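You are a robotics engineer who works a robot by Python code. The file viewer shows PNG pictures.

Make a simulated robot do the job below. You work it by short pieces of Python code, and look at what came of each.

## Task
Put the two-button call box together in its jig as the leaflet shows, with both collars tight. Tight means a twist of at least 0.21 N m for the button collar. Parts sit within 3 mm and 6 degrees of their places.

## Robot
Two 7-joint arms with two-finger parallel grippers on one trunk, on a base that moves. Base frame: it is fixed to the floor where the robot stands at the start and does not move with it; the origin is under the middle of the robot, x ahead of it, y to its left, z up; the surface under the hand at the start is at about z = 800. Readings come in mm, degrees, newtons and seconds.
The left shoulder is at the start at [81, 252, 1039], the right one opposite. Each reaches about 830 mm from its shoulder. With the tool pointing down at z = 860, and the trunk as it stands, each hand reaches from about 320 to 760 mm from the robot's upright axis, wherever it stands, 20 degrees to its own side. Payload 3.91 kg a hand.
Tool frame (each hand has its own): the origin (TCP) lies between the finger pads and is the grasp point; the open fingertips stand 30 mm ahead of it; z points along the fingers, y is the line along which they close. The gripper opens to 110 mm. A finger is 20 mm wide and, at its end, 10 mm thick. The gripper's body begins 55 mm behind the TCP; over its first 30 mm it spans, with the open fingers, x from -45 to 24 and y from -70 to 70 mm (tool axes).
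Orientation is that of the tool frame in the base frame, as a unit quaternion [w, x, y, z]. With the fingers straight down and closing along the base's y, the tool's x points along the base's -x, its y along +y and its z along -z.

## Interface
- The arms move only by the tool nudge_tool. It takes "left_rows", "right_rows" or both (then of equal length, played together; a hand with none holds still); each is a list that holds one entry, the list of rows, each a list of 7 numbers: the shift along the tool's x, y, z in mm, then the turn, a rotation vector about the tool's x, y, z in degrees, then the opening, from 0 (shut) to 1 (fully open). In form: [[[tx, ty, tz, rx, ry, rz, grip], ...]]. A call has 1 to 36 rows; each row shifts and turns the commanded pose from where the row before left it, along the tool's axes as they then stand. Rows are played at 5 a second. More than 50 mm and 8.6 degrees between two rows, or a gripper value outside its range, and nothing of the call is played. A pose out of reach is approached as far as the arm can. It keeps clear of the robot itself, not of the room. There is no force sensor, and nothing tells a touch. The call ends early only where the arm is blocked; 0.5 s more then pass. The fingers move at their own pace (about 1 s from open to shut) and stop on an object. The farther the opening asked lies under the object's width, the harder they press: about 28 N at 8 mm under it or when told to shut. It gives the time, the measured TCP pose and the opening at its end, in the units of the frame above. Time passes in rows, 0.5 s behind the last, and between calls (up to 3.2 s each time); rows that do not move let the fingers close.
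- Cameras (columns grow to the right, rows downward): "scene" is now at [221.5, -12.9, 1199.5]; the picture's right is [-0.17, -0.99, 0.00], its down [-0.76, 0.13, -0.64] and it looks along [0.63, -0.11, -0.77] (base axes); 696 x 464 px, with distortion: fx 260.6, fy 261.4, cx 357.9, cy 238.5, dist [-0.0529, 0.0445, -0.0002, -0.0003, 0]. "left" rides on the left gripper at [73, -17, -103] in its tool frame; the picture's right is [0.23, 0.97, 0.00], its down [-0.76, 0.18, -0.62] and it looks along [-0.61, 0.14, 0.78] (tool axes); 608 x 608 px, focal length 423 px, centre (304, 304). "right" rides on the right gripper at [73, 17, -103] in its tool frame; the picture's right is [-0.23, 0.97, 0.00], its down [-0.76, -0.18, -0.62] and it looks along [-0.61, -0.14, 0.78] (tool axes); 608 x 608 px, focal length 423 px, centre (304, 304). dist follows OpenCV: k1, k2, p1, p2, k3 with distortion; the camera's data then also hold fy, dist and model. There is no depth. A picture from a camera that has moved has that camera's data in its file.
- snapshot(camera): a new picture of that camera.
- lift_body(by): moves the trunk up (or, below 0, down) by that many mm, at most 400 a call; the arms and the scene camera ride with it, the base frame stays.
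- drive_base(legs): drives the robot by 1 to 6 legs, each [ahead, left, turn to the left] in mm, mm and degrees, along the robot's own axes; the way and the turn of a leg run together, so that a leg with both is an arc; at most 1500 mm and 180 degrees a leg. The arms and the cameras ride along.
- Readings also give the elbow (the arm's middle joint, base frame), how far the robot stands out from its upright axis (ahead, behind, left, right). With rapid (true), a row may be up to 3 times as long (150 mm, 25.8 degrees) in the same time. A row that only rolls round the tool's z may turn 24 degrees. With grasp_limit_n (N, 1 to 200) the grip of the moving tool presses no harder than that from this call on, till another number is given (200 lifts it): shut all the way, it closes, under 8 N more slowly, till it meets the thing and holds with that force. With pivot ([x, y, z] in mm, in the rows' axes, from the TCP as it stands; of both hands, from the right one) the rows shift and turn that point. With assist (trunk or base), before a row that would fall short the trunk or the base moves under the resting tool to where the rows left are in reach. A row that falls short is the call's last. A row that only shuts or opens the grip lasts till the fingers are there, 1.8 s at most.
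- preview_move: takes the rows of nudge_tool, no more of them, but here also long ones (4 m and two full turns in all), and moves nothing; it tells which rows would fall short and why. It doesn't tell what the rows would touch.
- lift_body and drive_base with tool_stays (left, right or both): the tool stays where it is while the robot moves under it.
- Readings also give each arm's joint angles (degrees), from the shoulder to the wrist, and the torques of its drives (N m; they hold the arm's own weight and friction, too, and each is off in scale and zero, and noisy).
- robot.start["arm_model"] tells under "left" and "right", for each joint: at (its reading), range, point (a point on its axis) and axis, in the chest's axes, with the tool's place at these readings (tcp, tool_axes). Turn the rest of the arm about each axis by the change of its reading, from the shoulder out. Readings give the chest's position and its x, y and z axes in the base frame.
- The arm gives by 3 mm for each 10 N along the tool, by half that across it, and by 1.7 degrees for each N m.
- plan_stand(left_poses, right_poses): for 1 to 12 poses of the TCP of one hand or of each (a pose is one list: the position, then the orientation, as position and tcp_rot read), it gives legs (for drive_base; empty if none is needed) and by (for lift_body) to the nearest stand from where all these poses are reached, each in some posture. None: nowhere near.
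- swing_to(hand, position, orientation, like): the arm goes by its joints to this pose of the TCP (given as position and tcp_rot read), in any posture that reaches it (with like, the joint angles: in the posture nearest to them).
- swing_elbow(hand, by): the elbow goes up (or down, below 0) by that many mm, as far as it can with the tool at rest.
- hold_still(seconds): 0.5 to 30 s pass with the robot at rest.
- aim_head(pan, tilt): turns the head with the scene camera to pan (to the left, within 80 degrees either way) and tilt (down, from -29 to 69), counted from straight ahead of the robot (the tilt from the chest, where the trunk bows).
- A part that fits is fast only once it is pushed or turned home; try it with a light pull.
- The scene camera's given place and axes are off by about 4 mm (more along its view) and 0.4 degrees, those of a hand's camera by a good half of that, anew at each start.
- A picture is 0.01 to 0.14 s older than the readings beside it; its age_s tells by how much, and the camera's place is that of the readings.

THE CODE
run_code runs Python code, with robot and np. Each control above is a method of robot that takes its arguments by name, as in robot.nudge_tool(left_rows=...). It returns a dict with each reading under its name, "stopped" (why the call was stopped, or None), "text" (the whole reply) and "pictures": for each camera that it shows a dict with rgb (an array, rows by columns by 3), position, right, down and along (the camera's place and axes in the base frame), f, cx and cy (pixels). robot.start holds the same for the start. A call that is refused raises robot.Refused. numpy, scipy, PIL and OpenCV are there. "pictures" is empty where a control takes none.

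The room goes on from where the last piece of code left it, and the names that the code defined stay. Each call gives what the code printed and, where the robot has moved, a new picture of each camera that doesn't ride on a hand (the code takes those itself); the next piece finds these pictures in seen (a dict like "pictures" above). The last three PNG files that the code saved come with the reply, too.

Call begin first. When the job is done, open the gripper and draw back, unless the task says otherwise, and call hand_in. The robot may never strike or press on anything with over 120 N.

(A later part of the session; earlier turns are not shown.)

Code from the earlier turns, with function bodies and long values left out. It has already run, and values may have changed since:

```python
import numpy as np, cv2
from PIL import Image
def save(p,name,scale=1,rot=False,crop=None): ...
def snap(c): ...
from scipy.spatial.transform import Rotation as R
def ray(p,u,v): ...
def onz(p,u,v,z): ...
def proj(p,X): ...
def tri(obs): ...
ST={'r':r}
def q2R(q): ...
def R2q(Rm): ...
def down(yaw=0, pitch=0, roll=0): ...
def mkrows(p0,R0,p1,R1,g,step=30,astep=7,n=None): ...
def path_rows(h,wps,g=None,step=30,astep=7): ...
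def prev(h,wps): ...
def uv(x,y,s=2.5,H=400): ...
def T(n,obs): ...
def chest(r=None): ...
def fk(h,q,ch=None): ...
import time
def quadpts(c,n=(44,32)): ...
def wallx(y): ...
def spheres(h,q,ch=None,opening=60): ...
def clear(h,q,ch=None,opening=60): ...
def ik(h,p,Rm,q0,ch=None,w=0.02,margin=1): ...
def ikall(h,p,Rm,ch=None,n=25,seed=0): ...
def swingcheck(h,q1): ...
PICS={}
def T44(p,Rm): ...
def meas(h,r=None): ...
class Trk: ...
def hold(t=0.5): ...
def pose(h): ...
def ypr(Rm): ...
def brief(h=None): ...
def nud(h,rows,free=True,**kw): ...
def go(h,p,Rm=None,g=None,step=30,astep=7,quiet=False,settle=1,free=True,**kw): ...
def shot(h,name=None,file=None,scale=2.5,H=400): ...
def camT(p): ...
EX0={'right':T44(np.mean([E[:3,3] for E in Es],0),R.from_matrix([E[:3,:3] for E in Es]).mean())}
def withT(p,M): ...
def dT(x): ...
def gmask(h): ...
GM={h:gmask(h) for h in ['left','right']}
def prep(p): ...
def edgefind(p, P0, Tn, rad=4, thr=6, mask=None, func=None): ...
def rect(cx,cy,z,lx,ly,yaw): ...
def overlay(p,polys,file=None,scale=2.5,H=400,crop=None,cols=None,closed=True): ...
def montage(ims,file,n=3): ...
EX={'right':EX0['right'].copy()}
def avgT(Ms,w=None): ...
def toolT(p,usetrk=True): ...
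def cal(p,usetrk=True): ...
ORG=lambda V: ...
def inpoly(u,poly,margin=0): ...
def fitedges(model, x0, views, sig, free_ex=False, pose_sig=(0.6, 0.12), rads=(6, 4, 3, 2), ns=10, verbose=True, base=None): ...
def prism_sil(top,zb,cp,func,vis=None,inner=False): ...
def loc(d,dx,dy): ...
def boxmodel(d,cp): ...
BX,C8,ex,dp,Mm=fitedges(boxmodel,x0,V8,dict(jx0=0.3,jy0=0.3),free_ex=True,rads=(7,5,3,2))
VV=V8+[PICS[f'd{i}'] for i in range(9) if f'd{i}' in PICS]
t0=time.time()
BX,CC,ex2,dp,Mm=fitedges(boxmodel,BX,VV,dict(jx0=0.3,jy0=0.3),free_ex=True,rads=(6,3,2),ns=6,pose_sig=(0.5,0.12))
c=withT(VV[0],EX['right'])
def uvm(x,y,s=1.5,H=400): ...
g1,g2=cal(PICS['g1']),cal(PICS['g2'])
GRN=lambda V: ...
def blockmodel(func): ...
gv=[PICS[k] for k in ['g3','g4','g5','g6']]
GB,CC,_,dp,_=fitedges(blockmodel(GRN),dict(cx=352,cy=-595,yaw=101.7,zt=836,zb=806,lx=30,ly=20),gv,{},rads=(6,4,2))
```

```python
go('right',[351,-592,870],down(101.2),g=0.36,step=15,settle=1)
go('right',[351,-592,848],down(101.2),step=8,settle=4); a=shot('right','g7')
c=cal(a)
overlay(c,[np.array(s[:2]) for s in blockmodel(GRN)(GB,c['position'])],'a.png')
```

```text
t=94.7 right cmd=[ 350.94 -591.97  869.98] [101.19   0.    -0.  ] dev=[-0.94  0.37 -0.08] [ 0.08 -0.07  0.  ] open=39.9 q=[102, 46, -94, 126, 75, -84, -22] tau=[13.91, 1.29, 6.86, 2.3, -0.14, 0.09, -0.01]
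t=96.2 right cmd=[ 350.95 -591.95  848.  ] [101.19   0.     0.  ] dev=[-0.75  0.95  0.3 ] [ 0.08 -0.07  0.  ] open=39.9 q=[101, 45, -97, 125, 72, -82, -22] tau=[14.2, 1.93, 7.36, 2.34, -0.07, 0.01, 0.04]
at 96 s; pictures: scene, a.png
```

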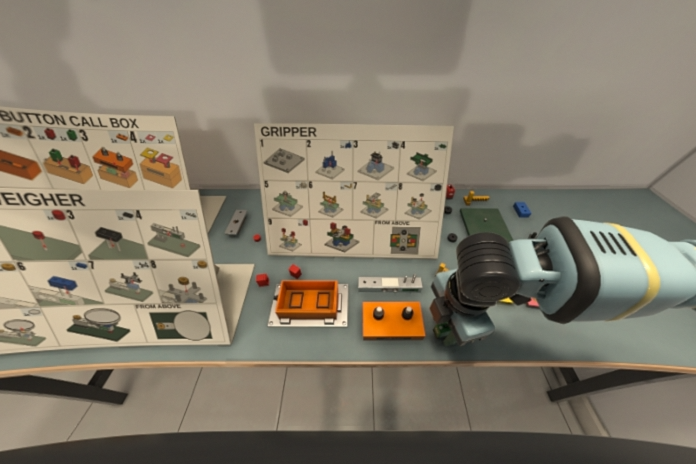

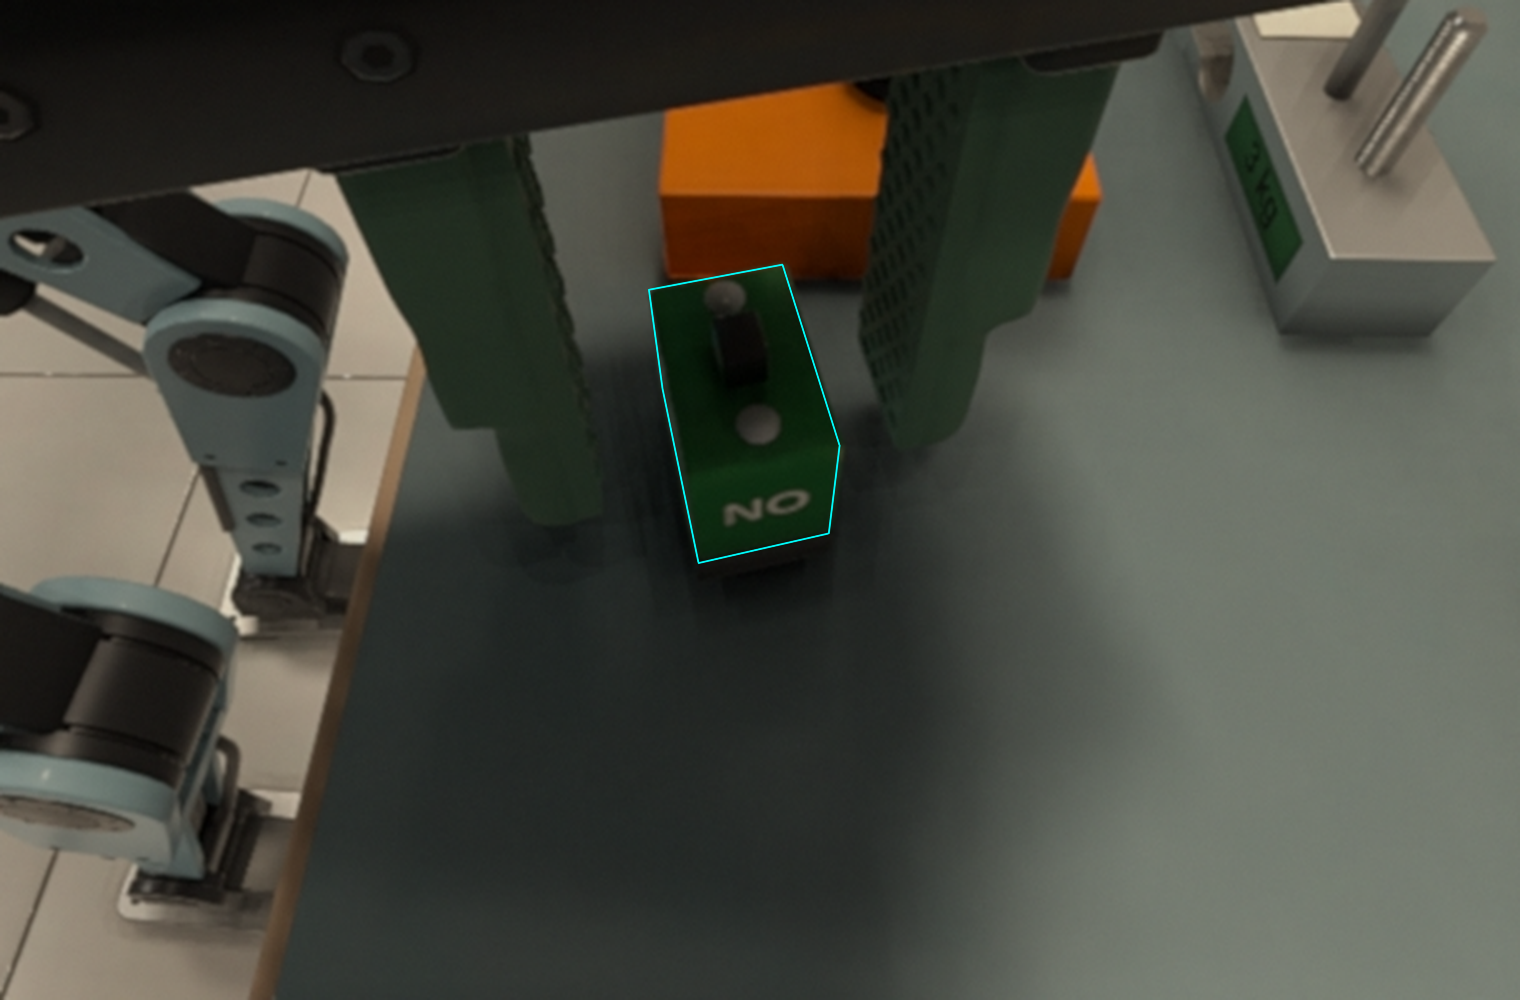

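```python
def grip(h,g,n=3,free=False,**kw):
    r=nud(h,[[0,0,0,0,0,0,g]]*n,free=free,**kw); brief(h); return r
grip('right',0.22,2); grip('right',0.0,3)
a=shot('right','g8')
go('right',[351,-592,930],step=20,settle=1)
SL=np.array(loc(BX,BX['sx'],BX['sy']));SR=np.array(loc(BX,BX['sx'],-BX['sy']));print(SL,SR)
go('right',[400,-400,930],down(30),settle=0)
go('right',[*SL,905],down(BX['yaw']),settle=5); b=shot('right','g9')
montage([overlay(cal(a),[np.array(s[:2]) for s in blockmodel(GRN)(GB,cal(a)['position'])],scale=1.5),overlay(cal(b),[np.array(s[:2]) for s in boxmodel(BX,cal(b)['position'])],scale=1.5)],'m.png',2)
```

```text
t=97.0 right cmd=[ 350.95 -591.95  848.  ] [101.19   0.     0.  ] dev=[-0.85  0.95  0.3 ] [ 0.08 -0.07  0.  ] open=23.8 q=[101, 45, -97, 125, 72, -82, -22] tau=[14.37, 1.31, 7.32, 2.32, -0.06, -0.02, 0.03]
t=98.0 right cmd=[ 350.95 -591.95  848.  ] [101.19   0.     0.  ] dev=[-0.85  0.85  0.3 ] [ 0.08 -0.07  0.  ] open=18.9 q=[101, 45, -97, 125, 72, -82, -22] tau=[14.32, 1.28, 7.24, 2.49, -0.03, 0.02, 0.07]
t=99.4 right cmd=[ 351.04 -591.95  929.99] [101.2    0.01  -0.  ] dev=[0.86 1.45 0.01] [ 0.08 -0.07  0.  ] open=18.9 q=[108, 46, -90, 129, 84, -89, -21] tau=[14.29, 0.12, 7.47, 0.76, -0.06, -0.04, -0.01]
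[ 432.39 -294.24] [ 429.72 -351.89]
t=102.2 right cmd=[ 400.   -400.05  930.05] [30.    0.01  0.  ] dev=[-0.1  -1.35  1.35] [ 0.19 -0.29 -0.09] open=18.9 q=[107, 11, -88, 101, 82, -92, 58] tau=[17.72, -0.07, 8.58, 1.63, -0.09, 0.12, -0.03]
t=104.2 right cmd=[ 432.48 -294.23  905.02] [-2.67 -0.    0.01] dev=[1.92 0.43 0.38] [ 0.11  0.22 -0.08] open=18.9 q=[104, -9, -88, 74, 79, -91, 82] tau=[18.38, -1.4, 7.82, 1.65, -0.02, 0.04, 0.02]
at 104 s; pictures: scene, m.png
```

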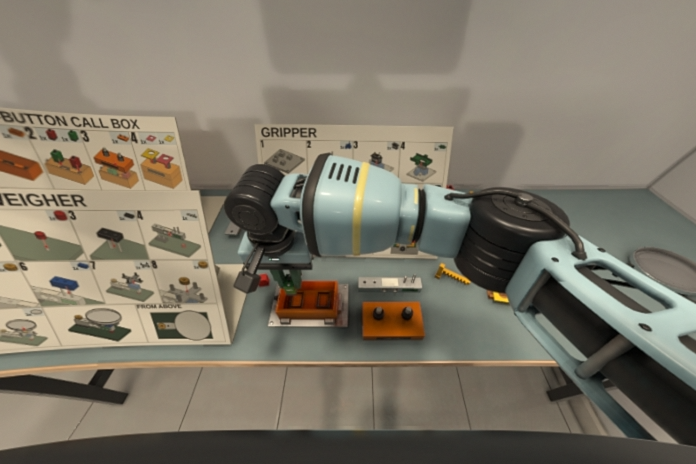

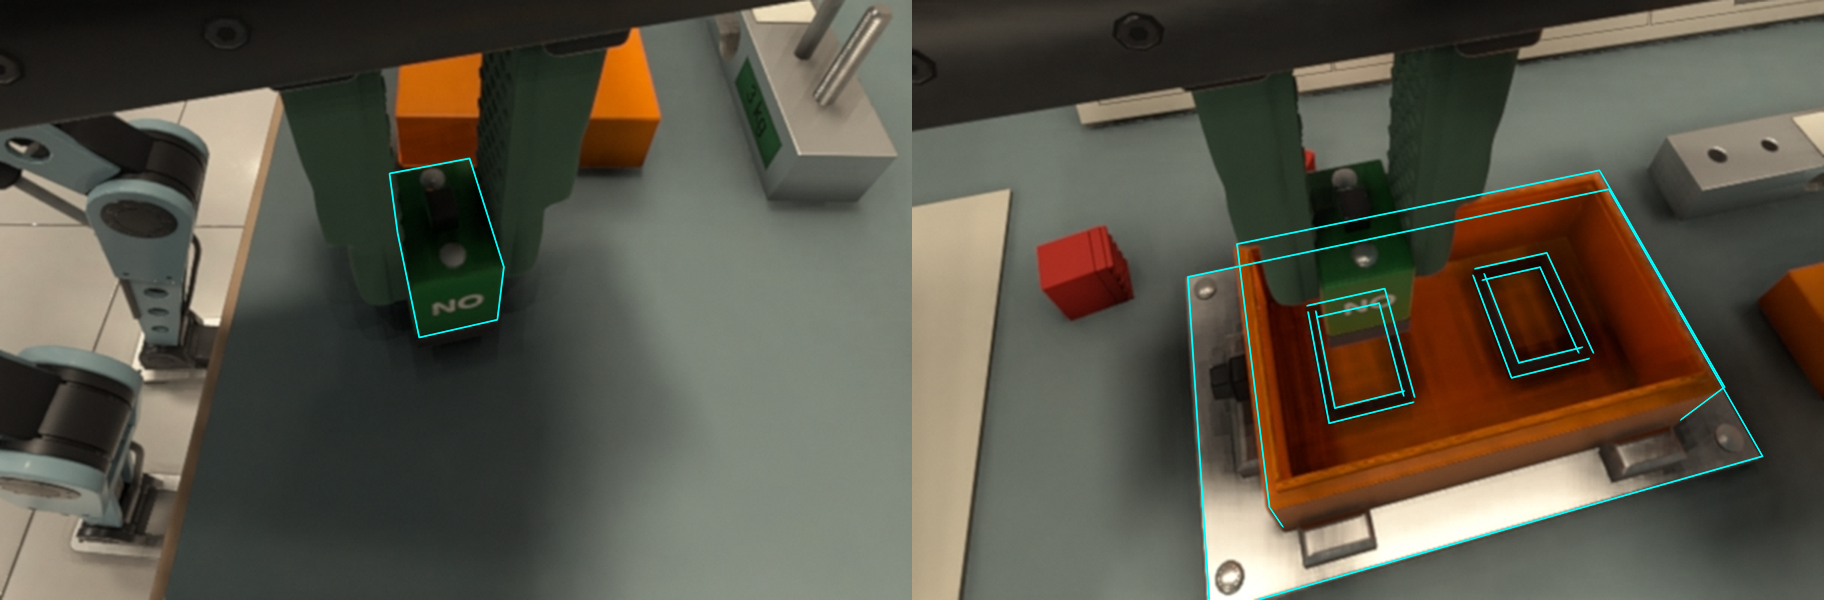

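```python
def fingermask(h,opening,extra=None):
    c=withT(PICS['c0'],EX[h]);m=np.zeros((608,608),np.uint8)
    for s in (1,-1):
        pts=[[x,s*(opening/2+t),z] for x in (-12,12) for (t,z) in ((-1,31),(11,31),(13,0),(-1,-55),(22,-55),(20,0))]
        cv2.fillConvexPoly(m,cv2.convexHull(proj(c,pts).astype(np.float32)).round().astype(np.int32),1)
    for pts in (extra or []):
        cv2.fillConvexPoly(m,cv2.convexHull(proj(c,pts).astype(np.float32)).round().astype(np.int32),1)
    body=[(0,0),(1520,0),(1520,10),(0,220)] if h=='right' else [(0,0),(1520,0),(1520,232),(200,10)]
    cv2.fillPoly(m,[np.array([uv(*a) for a in body]).round().astype(np.int32)],1);m[398:]=1
    return cv2.dilate(m,np.ones((7,7),np.uint8))
def boxpts(x0,x1,y0,y1,z0,z1): return [[x,y,z] for x in (x0,x1) for y in (y0,y1) for z in (z0,z1)]
def locate(p,model,d,extra=None,opening=None,rads=(5,3,2),pose_sig=(0.8,0.12),verbose=True):
    h=p['hand'];old=GM[h];GM[h]=fingermask(h,opening if opening is not None else ST['r'][h+'_opening'],extra)
    try: _,C,_,dp,M=fitedges(lambda dd,cp:model(d,cp),{'dummy':0},[p],{'dummy':1},rads=rads,pose_sig=pose_sig,ns=14,verbose=verbose)
    finally: GM[h]=old
    Tt=toolT(p)@dT(dp[0]);Rm=R.from_matrix(Tt[:3,:3])
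    if verbose: print('tool by vision',Tt[:3,3],ypr(Rm),'minus cmd',Tt[:3,3]-p['tp'])
    return Tt,C[0]
HB=[boxpts(-17,17,-11,11,5,50)]
Tt,c=locate(PICS['g9'],boxmodel,BX,HB)
go('right',[*SL,885],step=10,settle=0)
go('right',[*SL,868],step=6,settle=5); b=shot('right','g10')
Tt,c=locate(b,boxmodel,BX,HB)
blk=[(Tt[:3,:3]@np.array(rect(0,0,z,30,20,0)).T).T+Tt[:3,3] for z in (14,48)]
overlay(c,[np.array(s[:2]) for s in boxmodel(BX,c['position'])]+blk,'a.png',scale=5,crop=(200,90,440,330),cols=[(0,255,255)]*len(boxmodel(BX,c['position']))+[(255,0,255)]*2)
Image.fromarray((255*(b['rgb']/255.)**0.6).astype(np.uint8)).crop((200,90,440,330)).resize((1200,1200),Image.LANCZOS).rotate(180).save('b.png')
```

```text
n [188] med|e| 0.38 dummy=0.00±1.00
tool by vision [ 433.76 -295.36  905.59] [-2.65 -0.21  0.11] minus cmd [ 1.28 -1.13  0.57]
t=105.3 right cmd=[ 432.44 -294.22  885.  ] [-2.68 -0.01  0.01] dev=[ 0.56  0.32 -0.4 ] [ 0.22  0.21 -0.07] open=18.9 q=[102, -9, -89, 73, 77, -89, 82] tau=[17.56, -1.71, 7.85, 2.22, -0.12, 0.04, 0.11]
t=106.9 right cmd=[ 432.43 -294.2   868.01] [-2.68 -0.02  0.01] dev=[ 1.27  0.7  -0.91] [ 0.11  0.21 -0.07] open=18.9 q=[101, -9, -91, 72, 77, -87, 82] tau=[18.04, -2.54, 7.73, 1.9, -0.04, 0.0, 0.07]
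n [158] med|e| 0.42 dummy=0.00±1.00
tool by vision [ 433.07 -294.07  867.59] [-2.58 -0.2   0.07] minus cmd [ 0.64  0.13 -0.42]
at 107 s; pictures: scene, a.png, b.png
```

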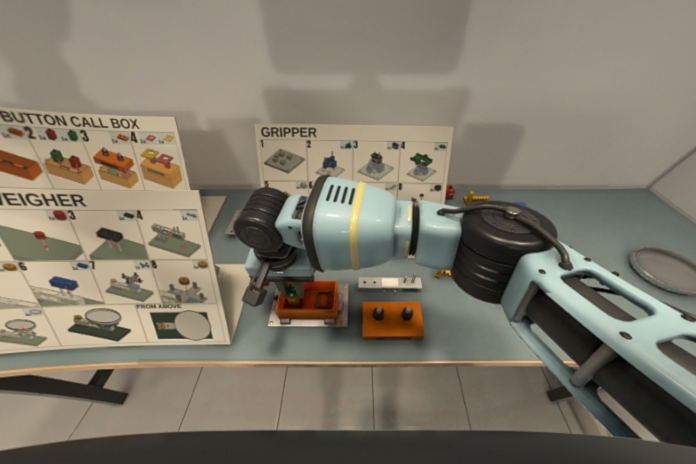

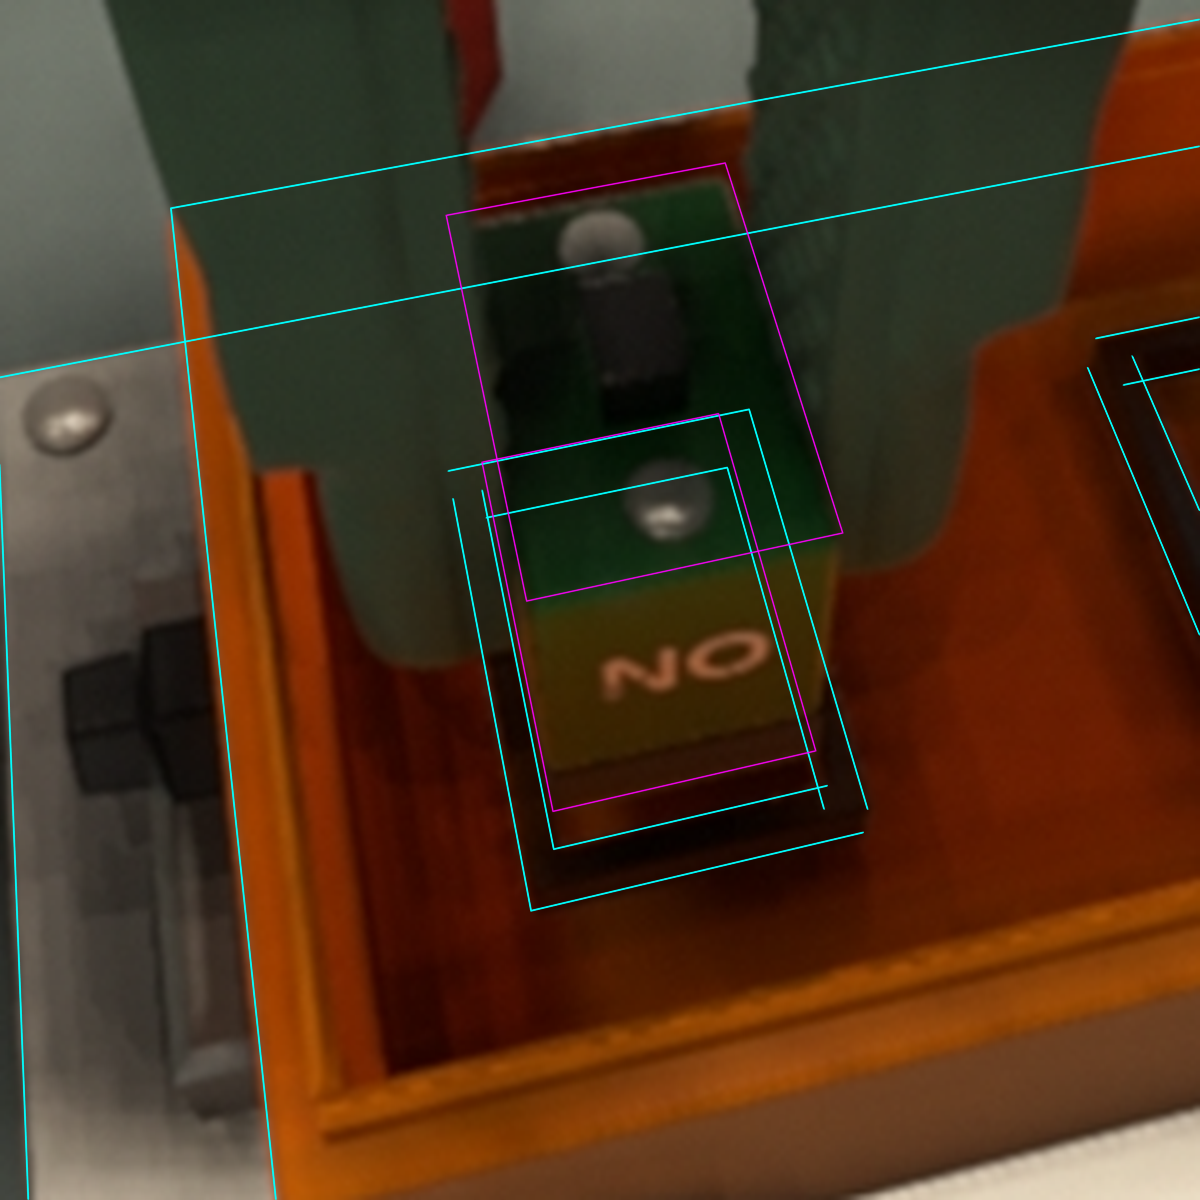

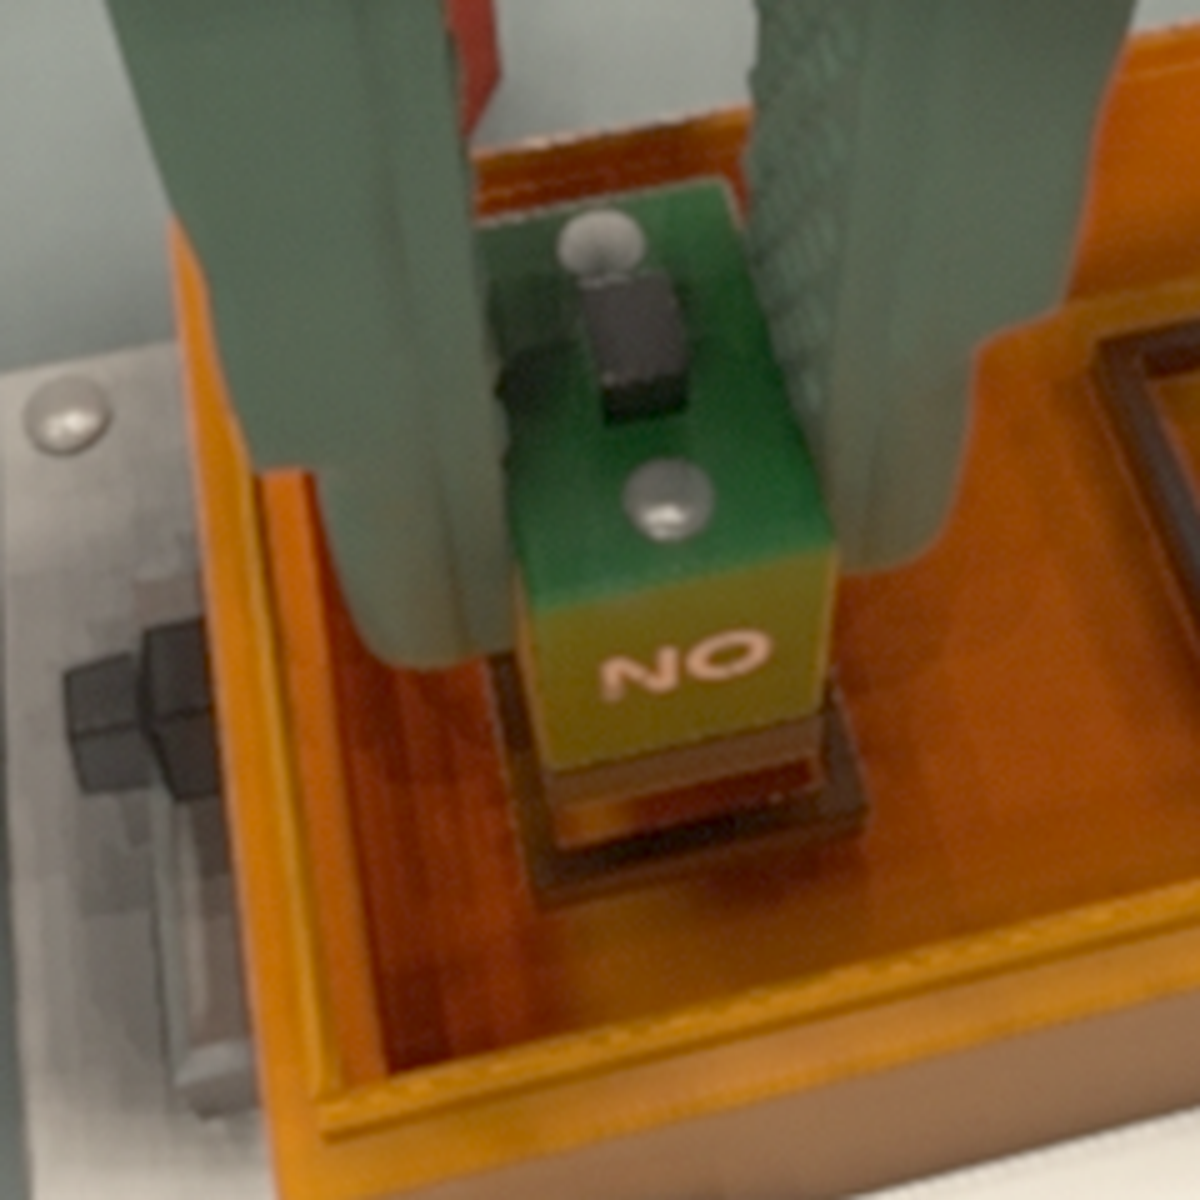

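```python
def wrench(h,tau0,r=None):
    r=r or ST['r'];q=r[h+'_joint angles'];tcp,Rt,pts,ax=fk(h,q,chest(r))
    J=np.array([np.cross(ax[i],(tcp-pts[i])/1000) for i in range(7)])
    dt=np.array(r[h+'_joint torques'])-tau0;w=1/np.array([.6,.6,.4,.4,.1,.1,.1])
    return np.linalg.lstsq(J*w[:,None],dt*w,rcond=None)[0]
def tau(h): return np.array(ST['r'][h+'_joint torques'])
def zoom(p,file,crop=(200,90,440,330),s=4,gam=0.6):
    im=Image.fromarray((255*(p['rgb']/255.)**gam).astype(np.uint8)).crop(crop);im=im.resize((int(im.width*s),int(im.height*s)),Image.LANCZOS).rotate(180)
    if file: im.save(file)
    return im
t0=tau('right');ims=[]
for z in (863,860,858):
    go('right',[SL[0]-0.4,SL[1],z],step=2,settle=3,free=False); b=shot('right')
    Tt,c=locate(b,boxmodel,BX,HB); print('force on world',wrench('right',t0)); ims.append(zoom(b,None,s=2.5))
    if Tt[2,3]-z>2: break
montage(ims,'m.png',3)
```

```text
t=108.2 right cmd=[ 431.99 -294.24  863.  ] [-2.68 -0.02  0.01] dev=[ 0.81 -0.66  0.2 ] [ 0.11  0.21 -0.07] open=18.9 q=[101, -9, -91, 72, 77, -86, 81] tau=[18.11, -2.91, 7.73, 1.79, -0.01, -0.02, 0.04]
n [153] med|e| 0.41 dummy=0.00±1.00
tool by vision [ 433.03 -295.47  862.97] [-2.55 -0.18  0.08] minus cmd [ 1.04 -1.23 -0.03]
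force on world [-0.16 -0.02  0.16]
t=109.3 right cmd=[ 431.99 -294.24  860.  ] [-2.68 -0.02  0.01] dev=[0.11 0.64 0.2 ] [ 0.11  0.21 -0.07] open=18.9 q=[100, -9, -91, 71, 76, -86, 81] tau=[18.17, -1.89, 7.79, 1.83, -0.04, 0.02, 0.04]
n [148] med|e| 0.46 dummy=0.00±1.00
tool by vision [ 432.97 -294.61  860.28] [-2.53 -0.14  0.01] minus cmd [ 0.98 -0.37  0.28]
force on world [ 0.19 -0.08  0.06]
t=110.2 right cmd=[ 431.99 -294.24  858.  ] [-2.68 -0.02  0.01] dev=[ 1.11  0.24 -1.7 ] [ 0.11  0.21 -0.07] open=18.9 q=[100, -9, -92, 71, 76, -86, 81] tau=[18.41, -2.97, 7.59, 1.9, 0.0, 0.03, 0.05]
n [147] med|e| 0.45 dummy=0.00±1.00
tool by vision [ 433.1  -294.71  858.12] [-2.54 -0.16  0.02] minus cmd [ 1.11 -0.47  0.12]
force on world [-0.15  0.2   0.17]
at 110 s; pictures: scene, m.png
```

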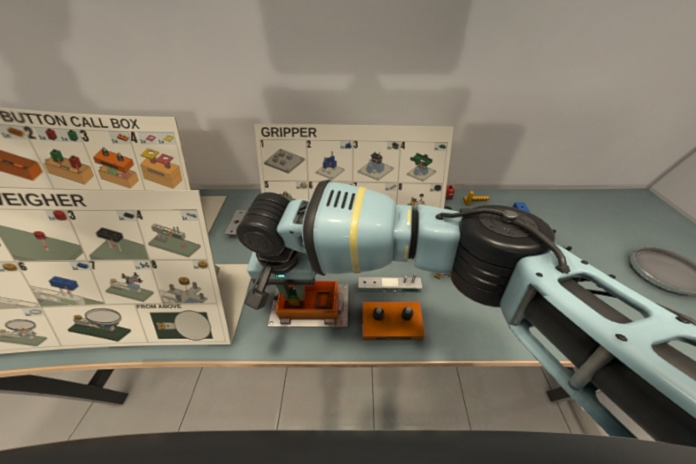

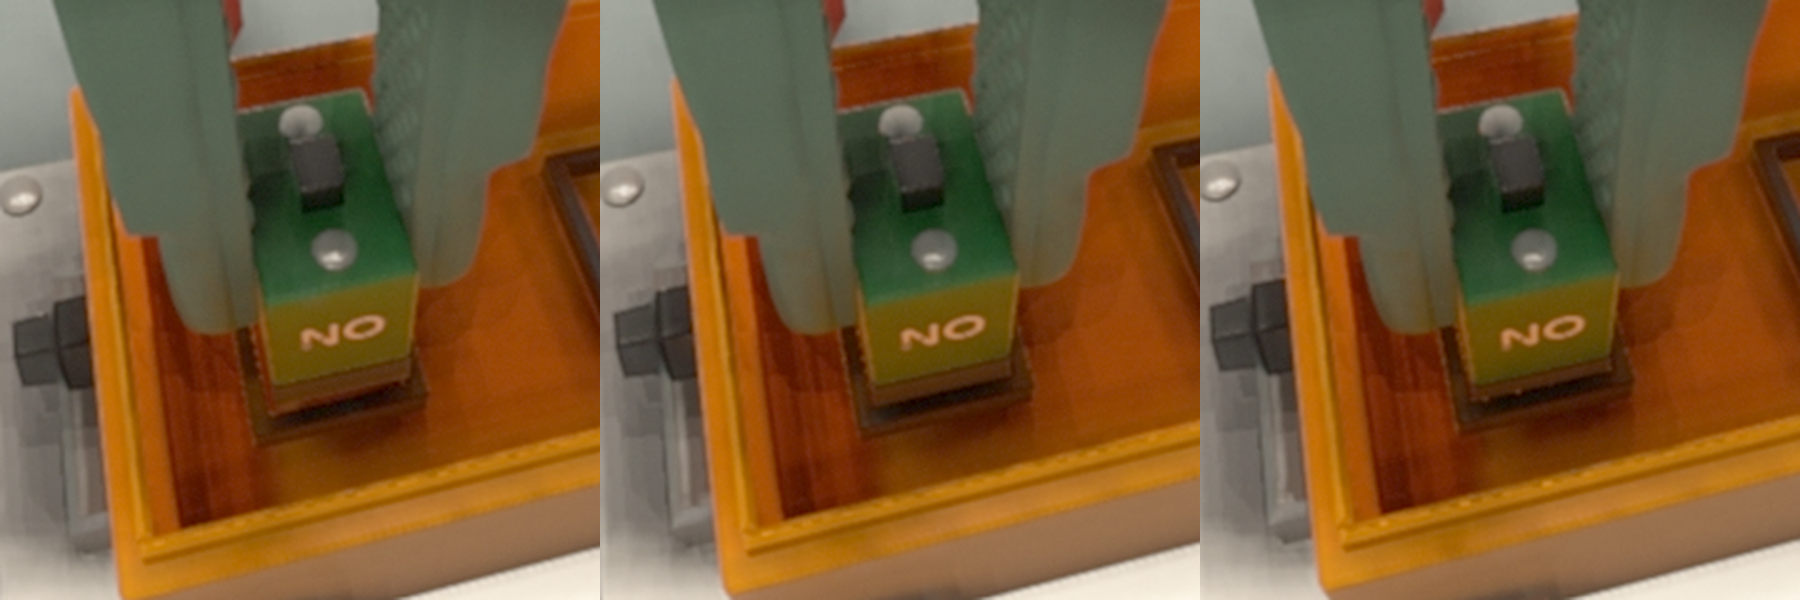

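```python
ims=[]
for z in (856.5,855,853.5,852):
    go('right',[SL[0]-0.4,SL[1],z],step=2,settle=3,free=False); b=shot('right')
    Tt,c=locate(b,boxmodel,BX,HB); F=wrench('right',t0);print('force on world',F); ims.append(zoom(b,None,s=2.5))
    if np.linalg.norm(F)>15: break
montage(ims,'m.png',2)
```

```text
t=111.1 right cmd=[ 431.99 -294.24  856.5 ] [-2.68 -0.02  0.01] dev=[ 0.61 -0.26 -0.3 ] [ 0.22  0.09 -0.07] open=18.9 q=[100, -9, -92, 71, 76, -86, 81] tau=[17.32, -2.26, 7.05, 2.38, 0.26, -0.07, 0.05]
n [135] med|e| 0.47 dummy=0.00±1.00
tool by vision [ 433.15 -294.65  856.45] [-2.67 -0.06  0.08] minus cmd [ 1.16 -0.4  -0.05]
force on world [-1.51 -0.25 -1.41]
t=112.0 right cmd=[ 431.99 -294.24  855.  ] [-2.68 -0.02  0.01] dev=[ 0.91 -0.36  1.3 ] [ 0.1  -0.13  0.04] open=18.9 q=[100, -9, -92, 71, 76, -86, 81] tau=[15.01, -2.69, 6.2, 2.01, 0.47, 0.03, 0.04]
n [138] med|e| 0.5 dummy=0.00±1.00
tool by vision [ 433.46 -294.75  856.53] [-2.65  0.07  0.04] minus cmd [ 1.47 -0.5   1.53]
force on world [-2.38  0.56 -5.61]
t=112.9 right cmd=[ 431.99 -294.24  853.5 ] [-2.68 -0.02  0.01] dev=[ 0.91 -0.36  2.8 ] [ 0.1  -0.13  0.04] open=18.9 q=[100, -9, -92, 71, 76, -86, 81] tau=[14.39, -2.88, 5.47, 2.22, 0.46, 0.06, 0.08]
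n [138] med|e| 0.49 dummy=0.00±1.00
tool by vision [ 433.46 -294.74  856.51] [-2.64  0.06  0.04] minus cmd [ 1.47 -0.5   3.01]
force on world [-2.48  0.8  -7.53]
t=113.8 right cmd=[ 431.99 -294.24  852.  ] [-2.68 -0.02  0.01] dev=[ 0.91 -0.36  4.3 ] [ 0.1  -0.13  0.04] open=18.9 q=[100, -9, -92, 71, 76, -86, 81] tau=[13.63, -2.57, 4.93, 1.9, 0.43, 0.14, 0.05]
n [138] med|e| 0.44 dummy=0.00±1.00
tool by vision [ 433.51 -294.77  856.48] [-2.67  0.06  0.04] minus cmd [ 1.53 -0.52  4.48]
force on world [-2.14  1.13 -9.74]
at 114 s; pictures: scene, m.png
```

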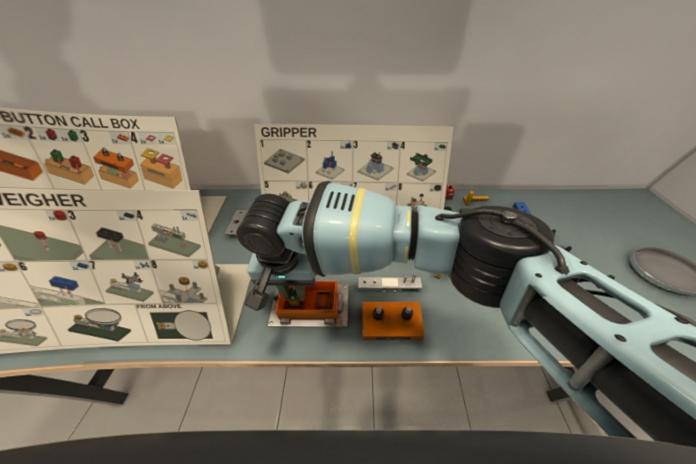

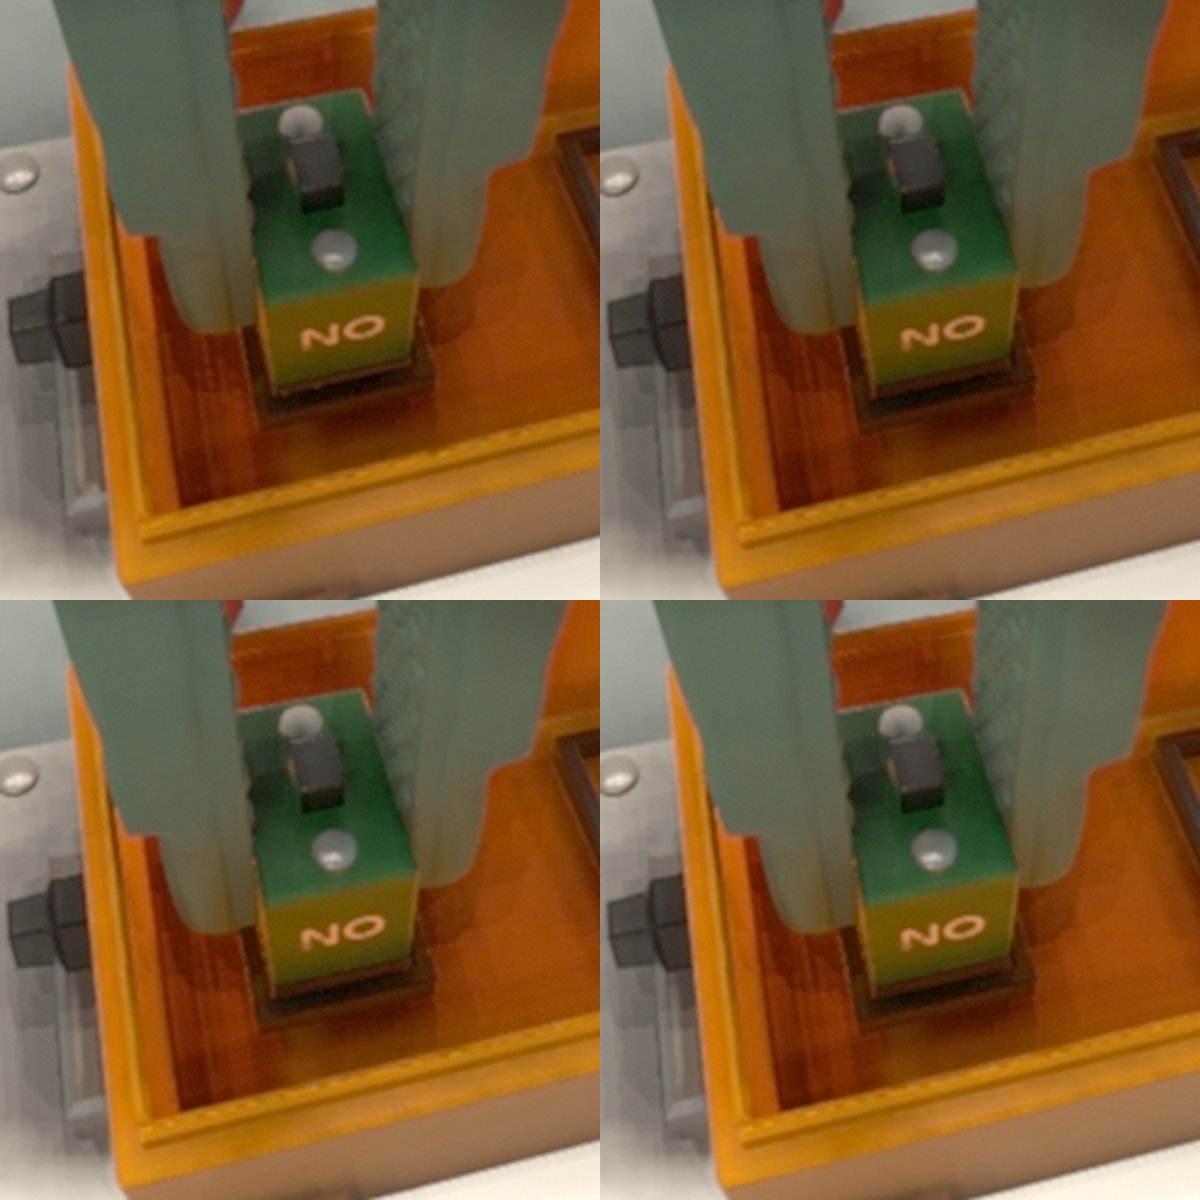

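```python
ims=[]
for z in (849.5,847,856.5,858.5,860):
    go('right',[SL[0]-0.4,SL[1],z],step=3,settle=3,free=False); b=shot('right')
    Tt,c=locate(b,boxmodel,BX,HB); F=wrench('right',t0);print('force on world',F); ims.append(zoom(b,None,s=2.5))
montage(ims,'m.png',3)
```

```text
t=114.7 right cmd=[ 431.99 -294.24  849.5 ] [-2.68 -0.02  0.01] dev=[ 0.91 -0.26  6.8 ] [ 0.1  -0.13  0.04] open=18.9 q=[100, -10, -92, 71, 76, -86, 81] tau=[11.29, -2.21, 3.48, 1.59, 0.45, 0.35, 0.04]
n [137] med|e| 0.47 dummy=0.00±1.00
tool by vision [ 433.45 -294.72  856.43] [-2.62  0.08 -0.  ] minus cmd [ 1.46 -0.47  6.93]
force on world [ -1.97   2.18 -15.57]
t=115.6 right cmd=[ 431.99 -294.24  847.  ] [-2.68 -0.02  0.01] dev=[ 0.91 -0.26  9.2 ] [ 0.1  -0.13  0.04] open=18.9 q=[100, -10, -92, 71, 76, -86, 81] tau=[9.67, -2.39, 2.29, 1.19, 0.43, 0.49, 0.05]
n [128] med|e| 0.43 dummy=0.00±1.00
tool by vision [ 433.19 -294.7   856.59] [-2.69  0.16  0.02] minus cmd [ 1.2  -0.45  9.59]
force on world [ -1.73   2.97 -19.97]
t=117.1 right cmd=[ 431.99 -294.24  856.5 ] [-2.68 -0.02  0.01] dev=[ 0.91 -0.36 -0.2 ] [ 0.21 -0.14  0.04] open=18.9 q=[100, -9, -91, 72, 76, -86, 81] tau=[16.88, -2.94, 7.25, 2.34, 0.5, -0.29, 0.05]
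n [137] med|e| 0.44 dummy=0.00±1.00
tool by vision [ 433.45 -294.79  856.56] [-2.64  0.06  0.1 ] minus cmd [ 1.47 -0.55  0.06]
force on world [-2.95 -1.   -0.68]
t=118.0 right cmd=[ 431.99 -294.24  858.5 ] [-2.68 -0.02  0.01] dev=[ 0.91 -0.46 -1.9 ] [ 0.21 -0.14  0.04] open=18.9 q=[100, -9, -91, 72, 76, -86, 82] tau=[18.03, -3.0, 8.45, 3.18, 0.49, -0.2, 0.1]
n [138] med|e| 0.45 dummy=0.00±1.00
tool by vision [ 433.28 -294.73  856.79] [-2.61  0.08  0.11] minus cmd [ 1.29 -0.48 -1.71]
force on world [-2.98 -0.59  2.85]
t=118.9 right cmd=[ 431.99 -294.24  860.  ] [-2.68 -0.02  0.01] dev=[ 0.81  0.04 -1.4 ] [ 0.21 -0.14  0.04] open=18.9 q=[100, -9, -91, 72, 76, -86, 82] tau=[17.73, -3.36, 8.17, 2.68, 0.59, -0.18, 0.04]
n [138] med|e| 0.39 dummy=0.00±1.00
tool by vision [ 433.09 -294.67  856.9 ] [-2.5   0.08  0.11] minus cmd [ 1.11 -0.43 -3.1 ]
force on world [-3.25 -0.41  1.86]
at 119 s; pictures: scene, m.png
```

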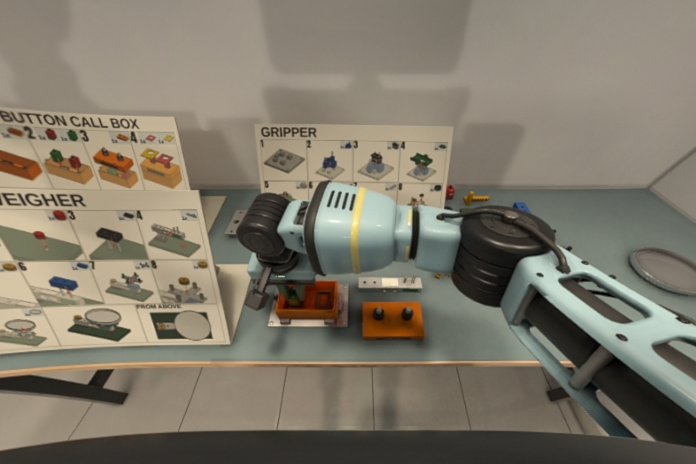

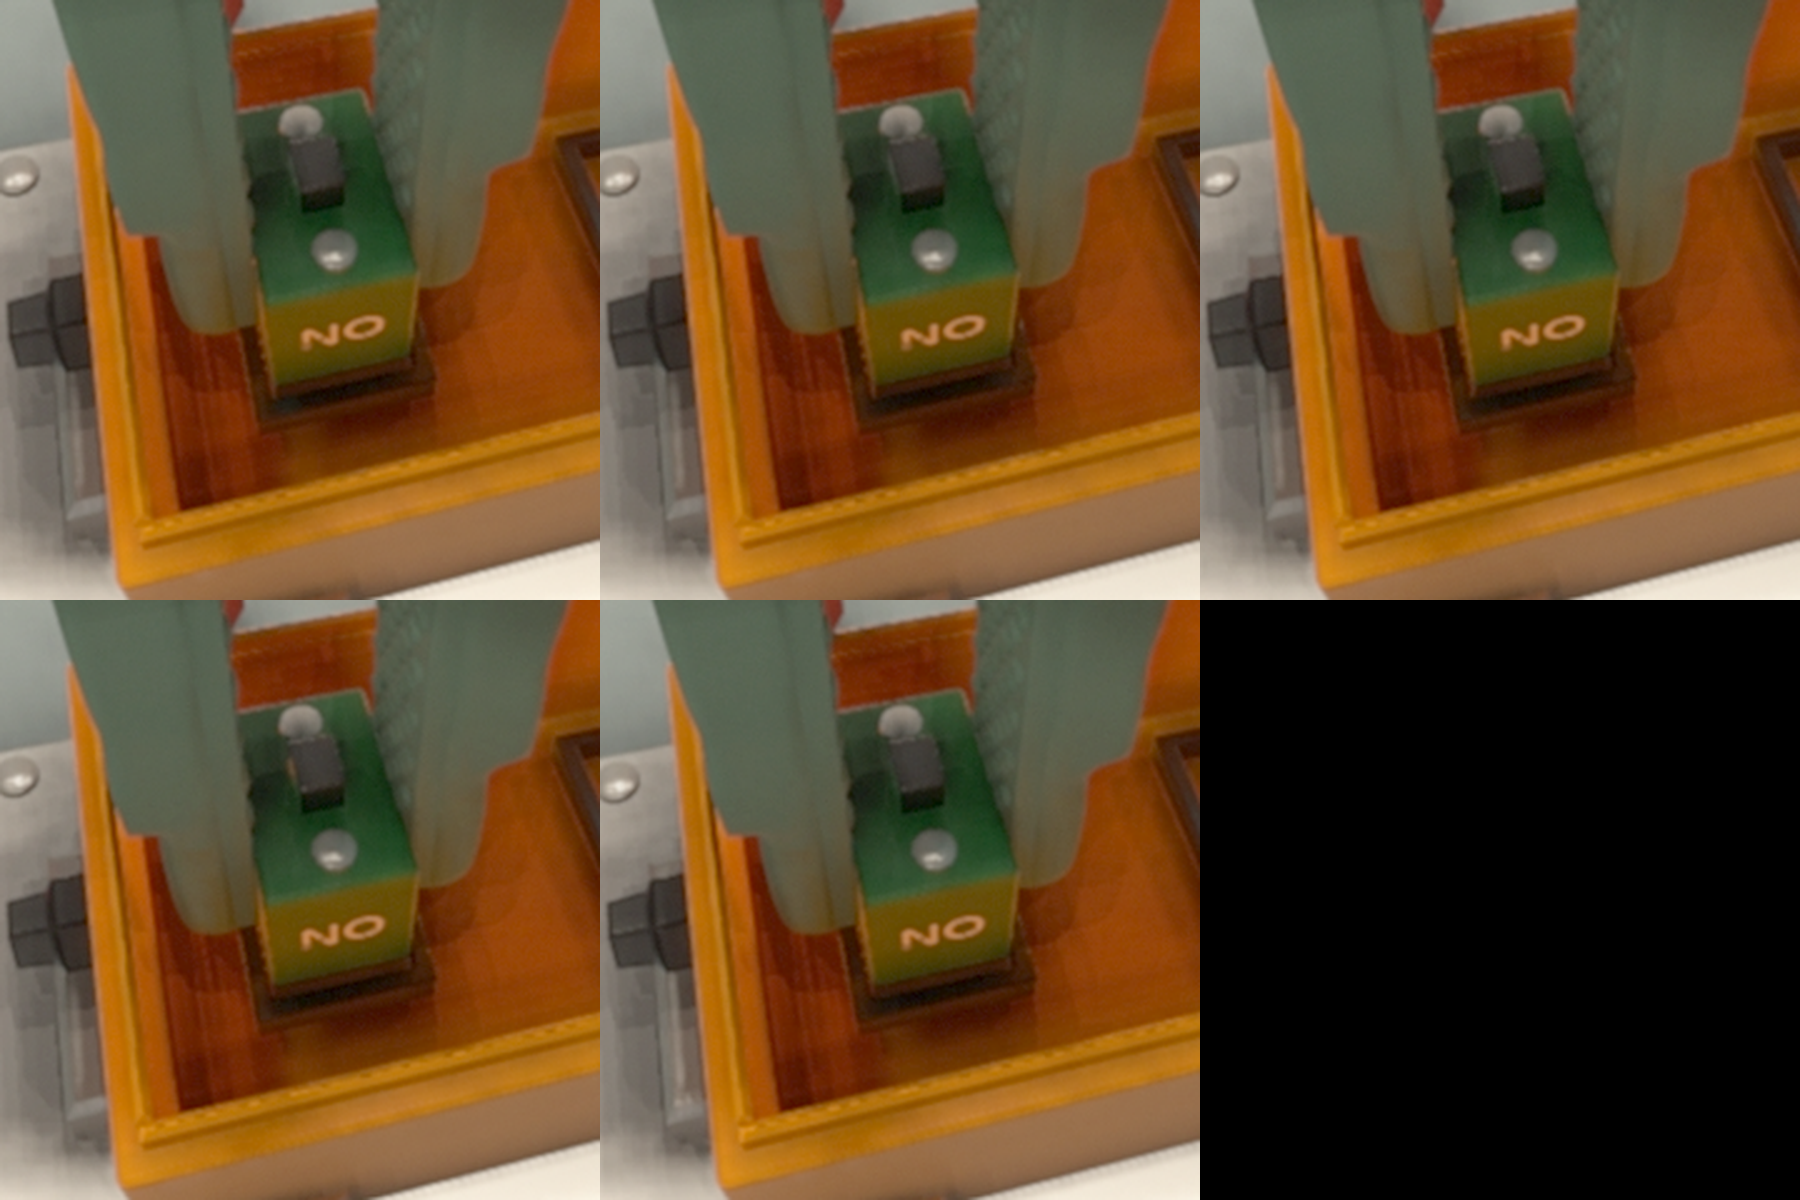

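```python
go('right',[SL[0]-0.2,SL[1],855],step=2,settle=2,free=False)
go('right',[SL[0]-0.2,SL[1],856.3],step=2,settle=1,free=False)
grip('right',25/110,3)
go('right',[SL[0],SL[1],890],step=10,settle=0)
go('right',[425,-335,940],g=1.0,settle=5); a=shot('right','e0')
go('right',[425,-350,930],down(70),settle=5); b=shot('right','e1')
montage([overlay(cal(p),[np.array(s[:2]) for s in boxmodel(BX,cal(p)['position'])]+[rect(*SL,842.5,29,19,BX['yaw'])],scale=1.5) for p in (a,b)],'m.png',2)
```

```text
t=120.0 right cmd=[ 432.19 -294.24  855.  ] [-2.68 -0.02  0.01] dev=[-1.09 -0.06  1.7 ] [ 0.1  -0.02  0.04] open=18.9 q=[100, -9, -91, 71, 76, -86, 81] tau=[16.31, -2.54, 6.19, 2.13, 0.01, 0.24, 0.11]
t=120.5 right cmd=[ 432.19 -294.24  856.3 ] [-2.68 -0.02  0.01] dev=[-1.09 -0.06  0.4 ] [ 0.1  -0.02  0.04] open=18.9 q=[100, -9, -91, 71, 76, -86, 81] tau=[17.73, -2.35, 7.91, 2.38, 0.13, -0.02, 0.11]
t=121.5 right cmd=[ 432.19 -294.24  856.3 ] [-2.68 -0.02  0.01] dev=[-1.09 -0.16  0.5 ] [-0.01 -0.02 -0.07] open=24.7 q=[100, -9, -91, 71, 76, -86, 81] tau=[17.7, -2.64, 7.51, 2.01, -0.05, -0.01, 0.05]
t=122.8 right cmd=[ 432.35 -294.17  889.95] [-2.68 -0.02  0.01] dev=[-0.05  0.37 -0.25] [-0.01 -0.02 -0.07] open=24.7 q=[102, -9, -89, 73, 77, -89, 82] tau=[18.43, -2.67, 8.03, 1.62, 0.03, -0.05, 0.02]
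t=124.4 right cmd=[ 424.94 -334.97  939.95] [-2.68 -0.03  0.  ] dev=[-2.24  0.67 -1.15] [-0.23  0.21 -0.07] open=110.0 q=[106, -1, -86, 85, 82, -94, 86] tau=[17.79, -1.62, 8.24, 1.29, -0.05, 0.02, 0.07]
t=127.7 right cmd=[ 424.99 -350.05  930.01] [70.01  0.   -0.01] dev=[-0.49 -0.35 -0.51] [ 0.06 -0.09  0.04] open=110.0 q=[108, 2, -89, 88, 83, -91, 13] tau=[17.96, -0.96, 8.38, 1.19, -0.04, -0.01, 0.08]
at 128 s; pictures: scene, m.png
```

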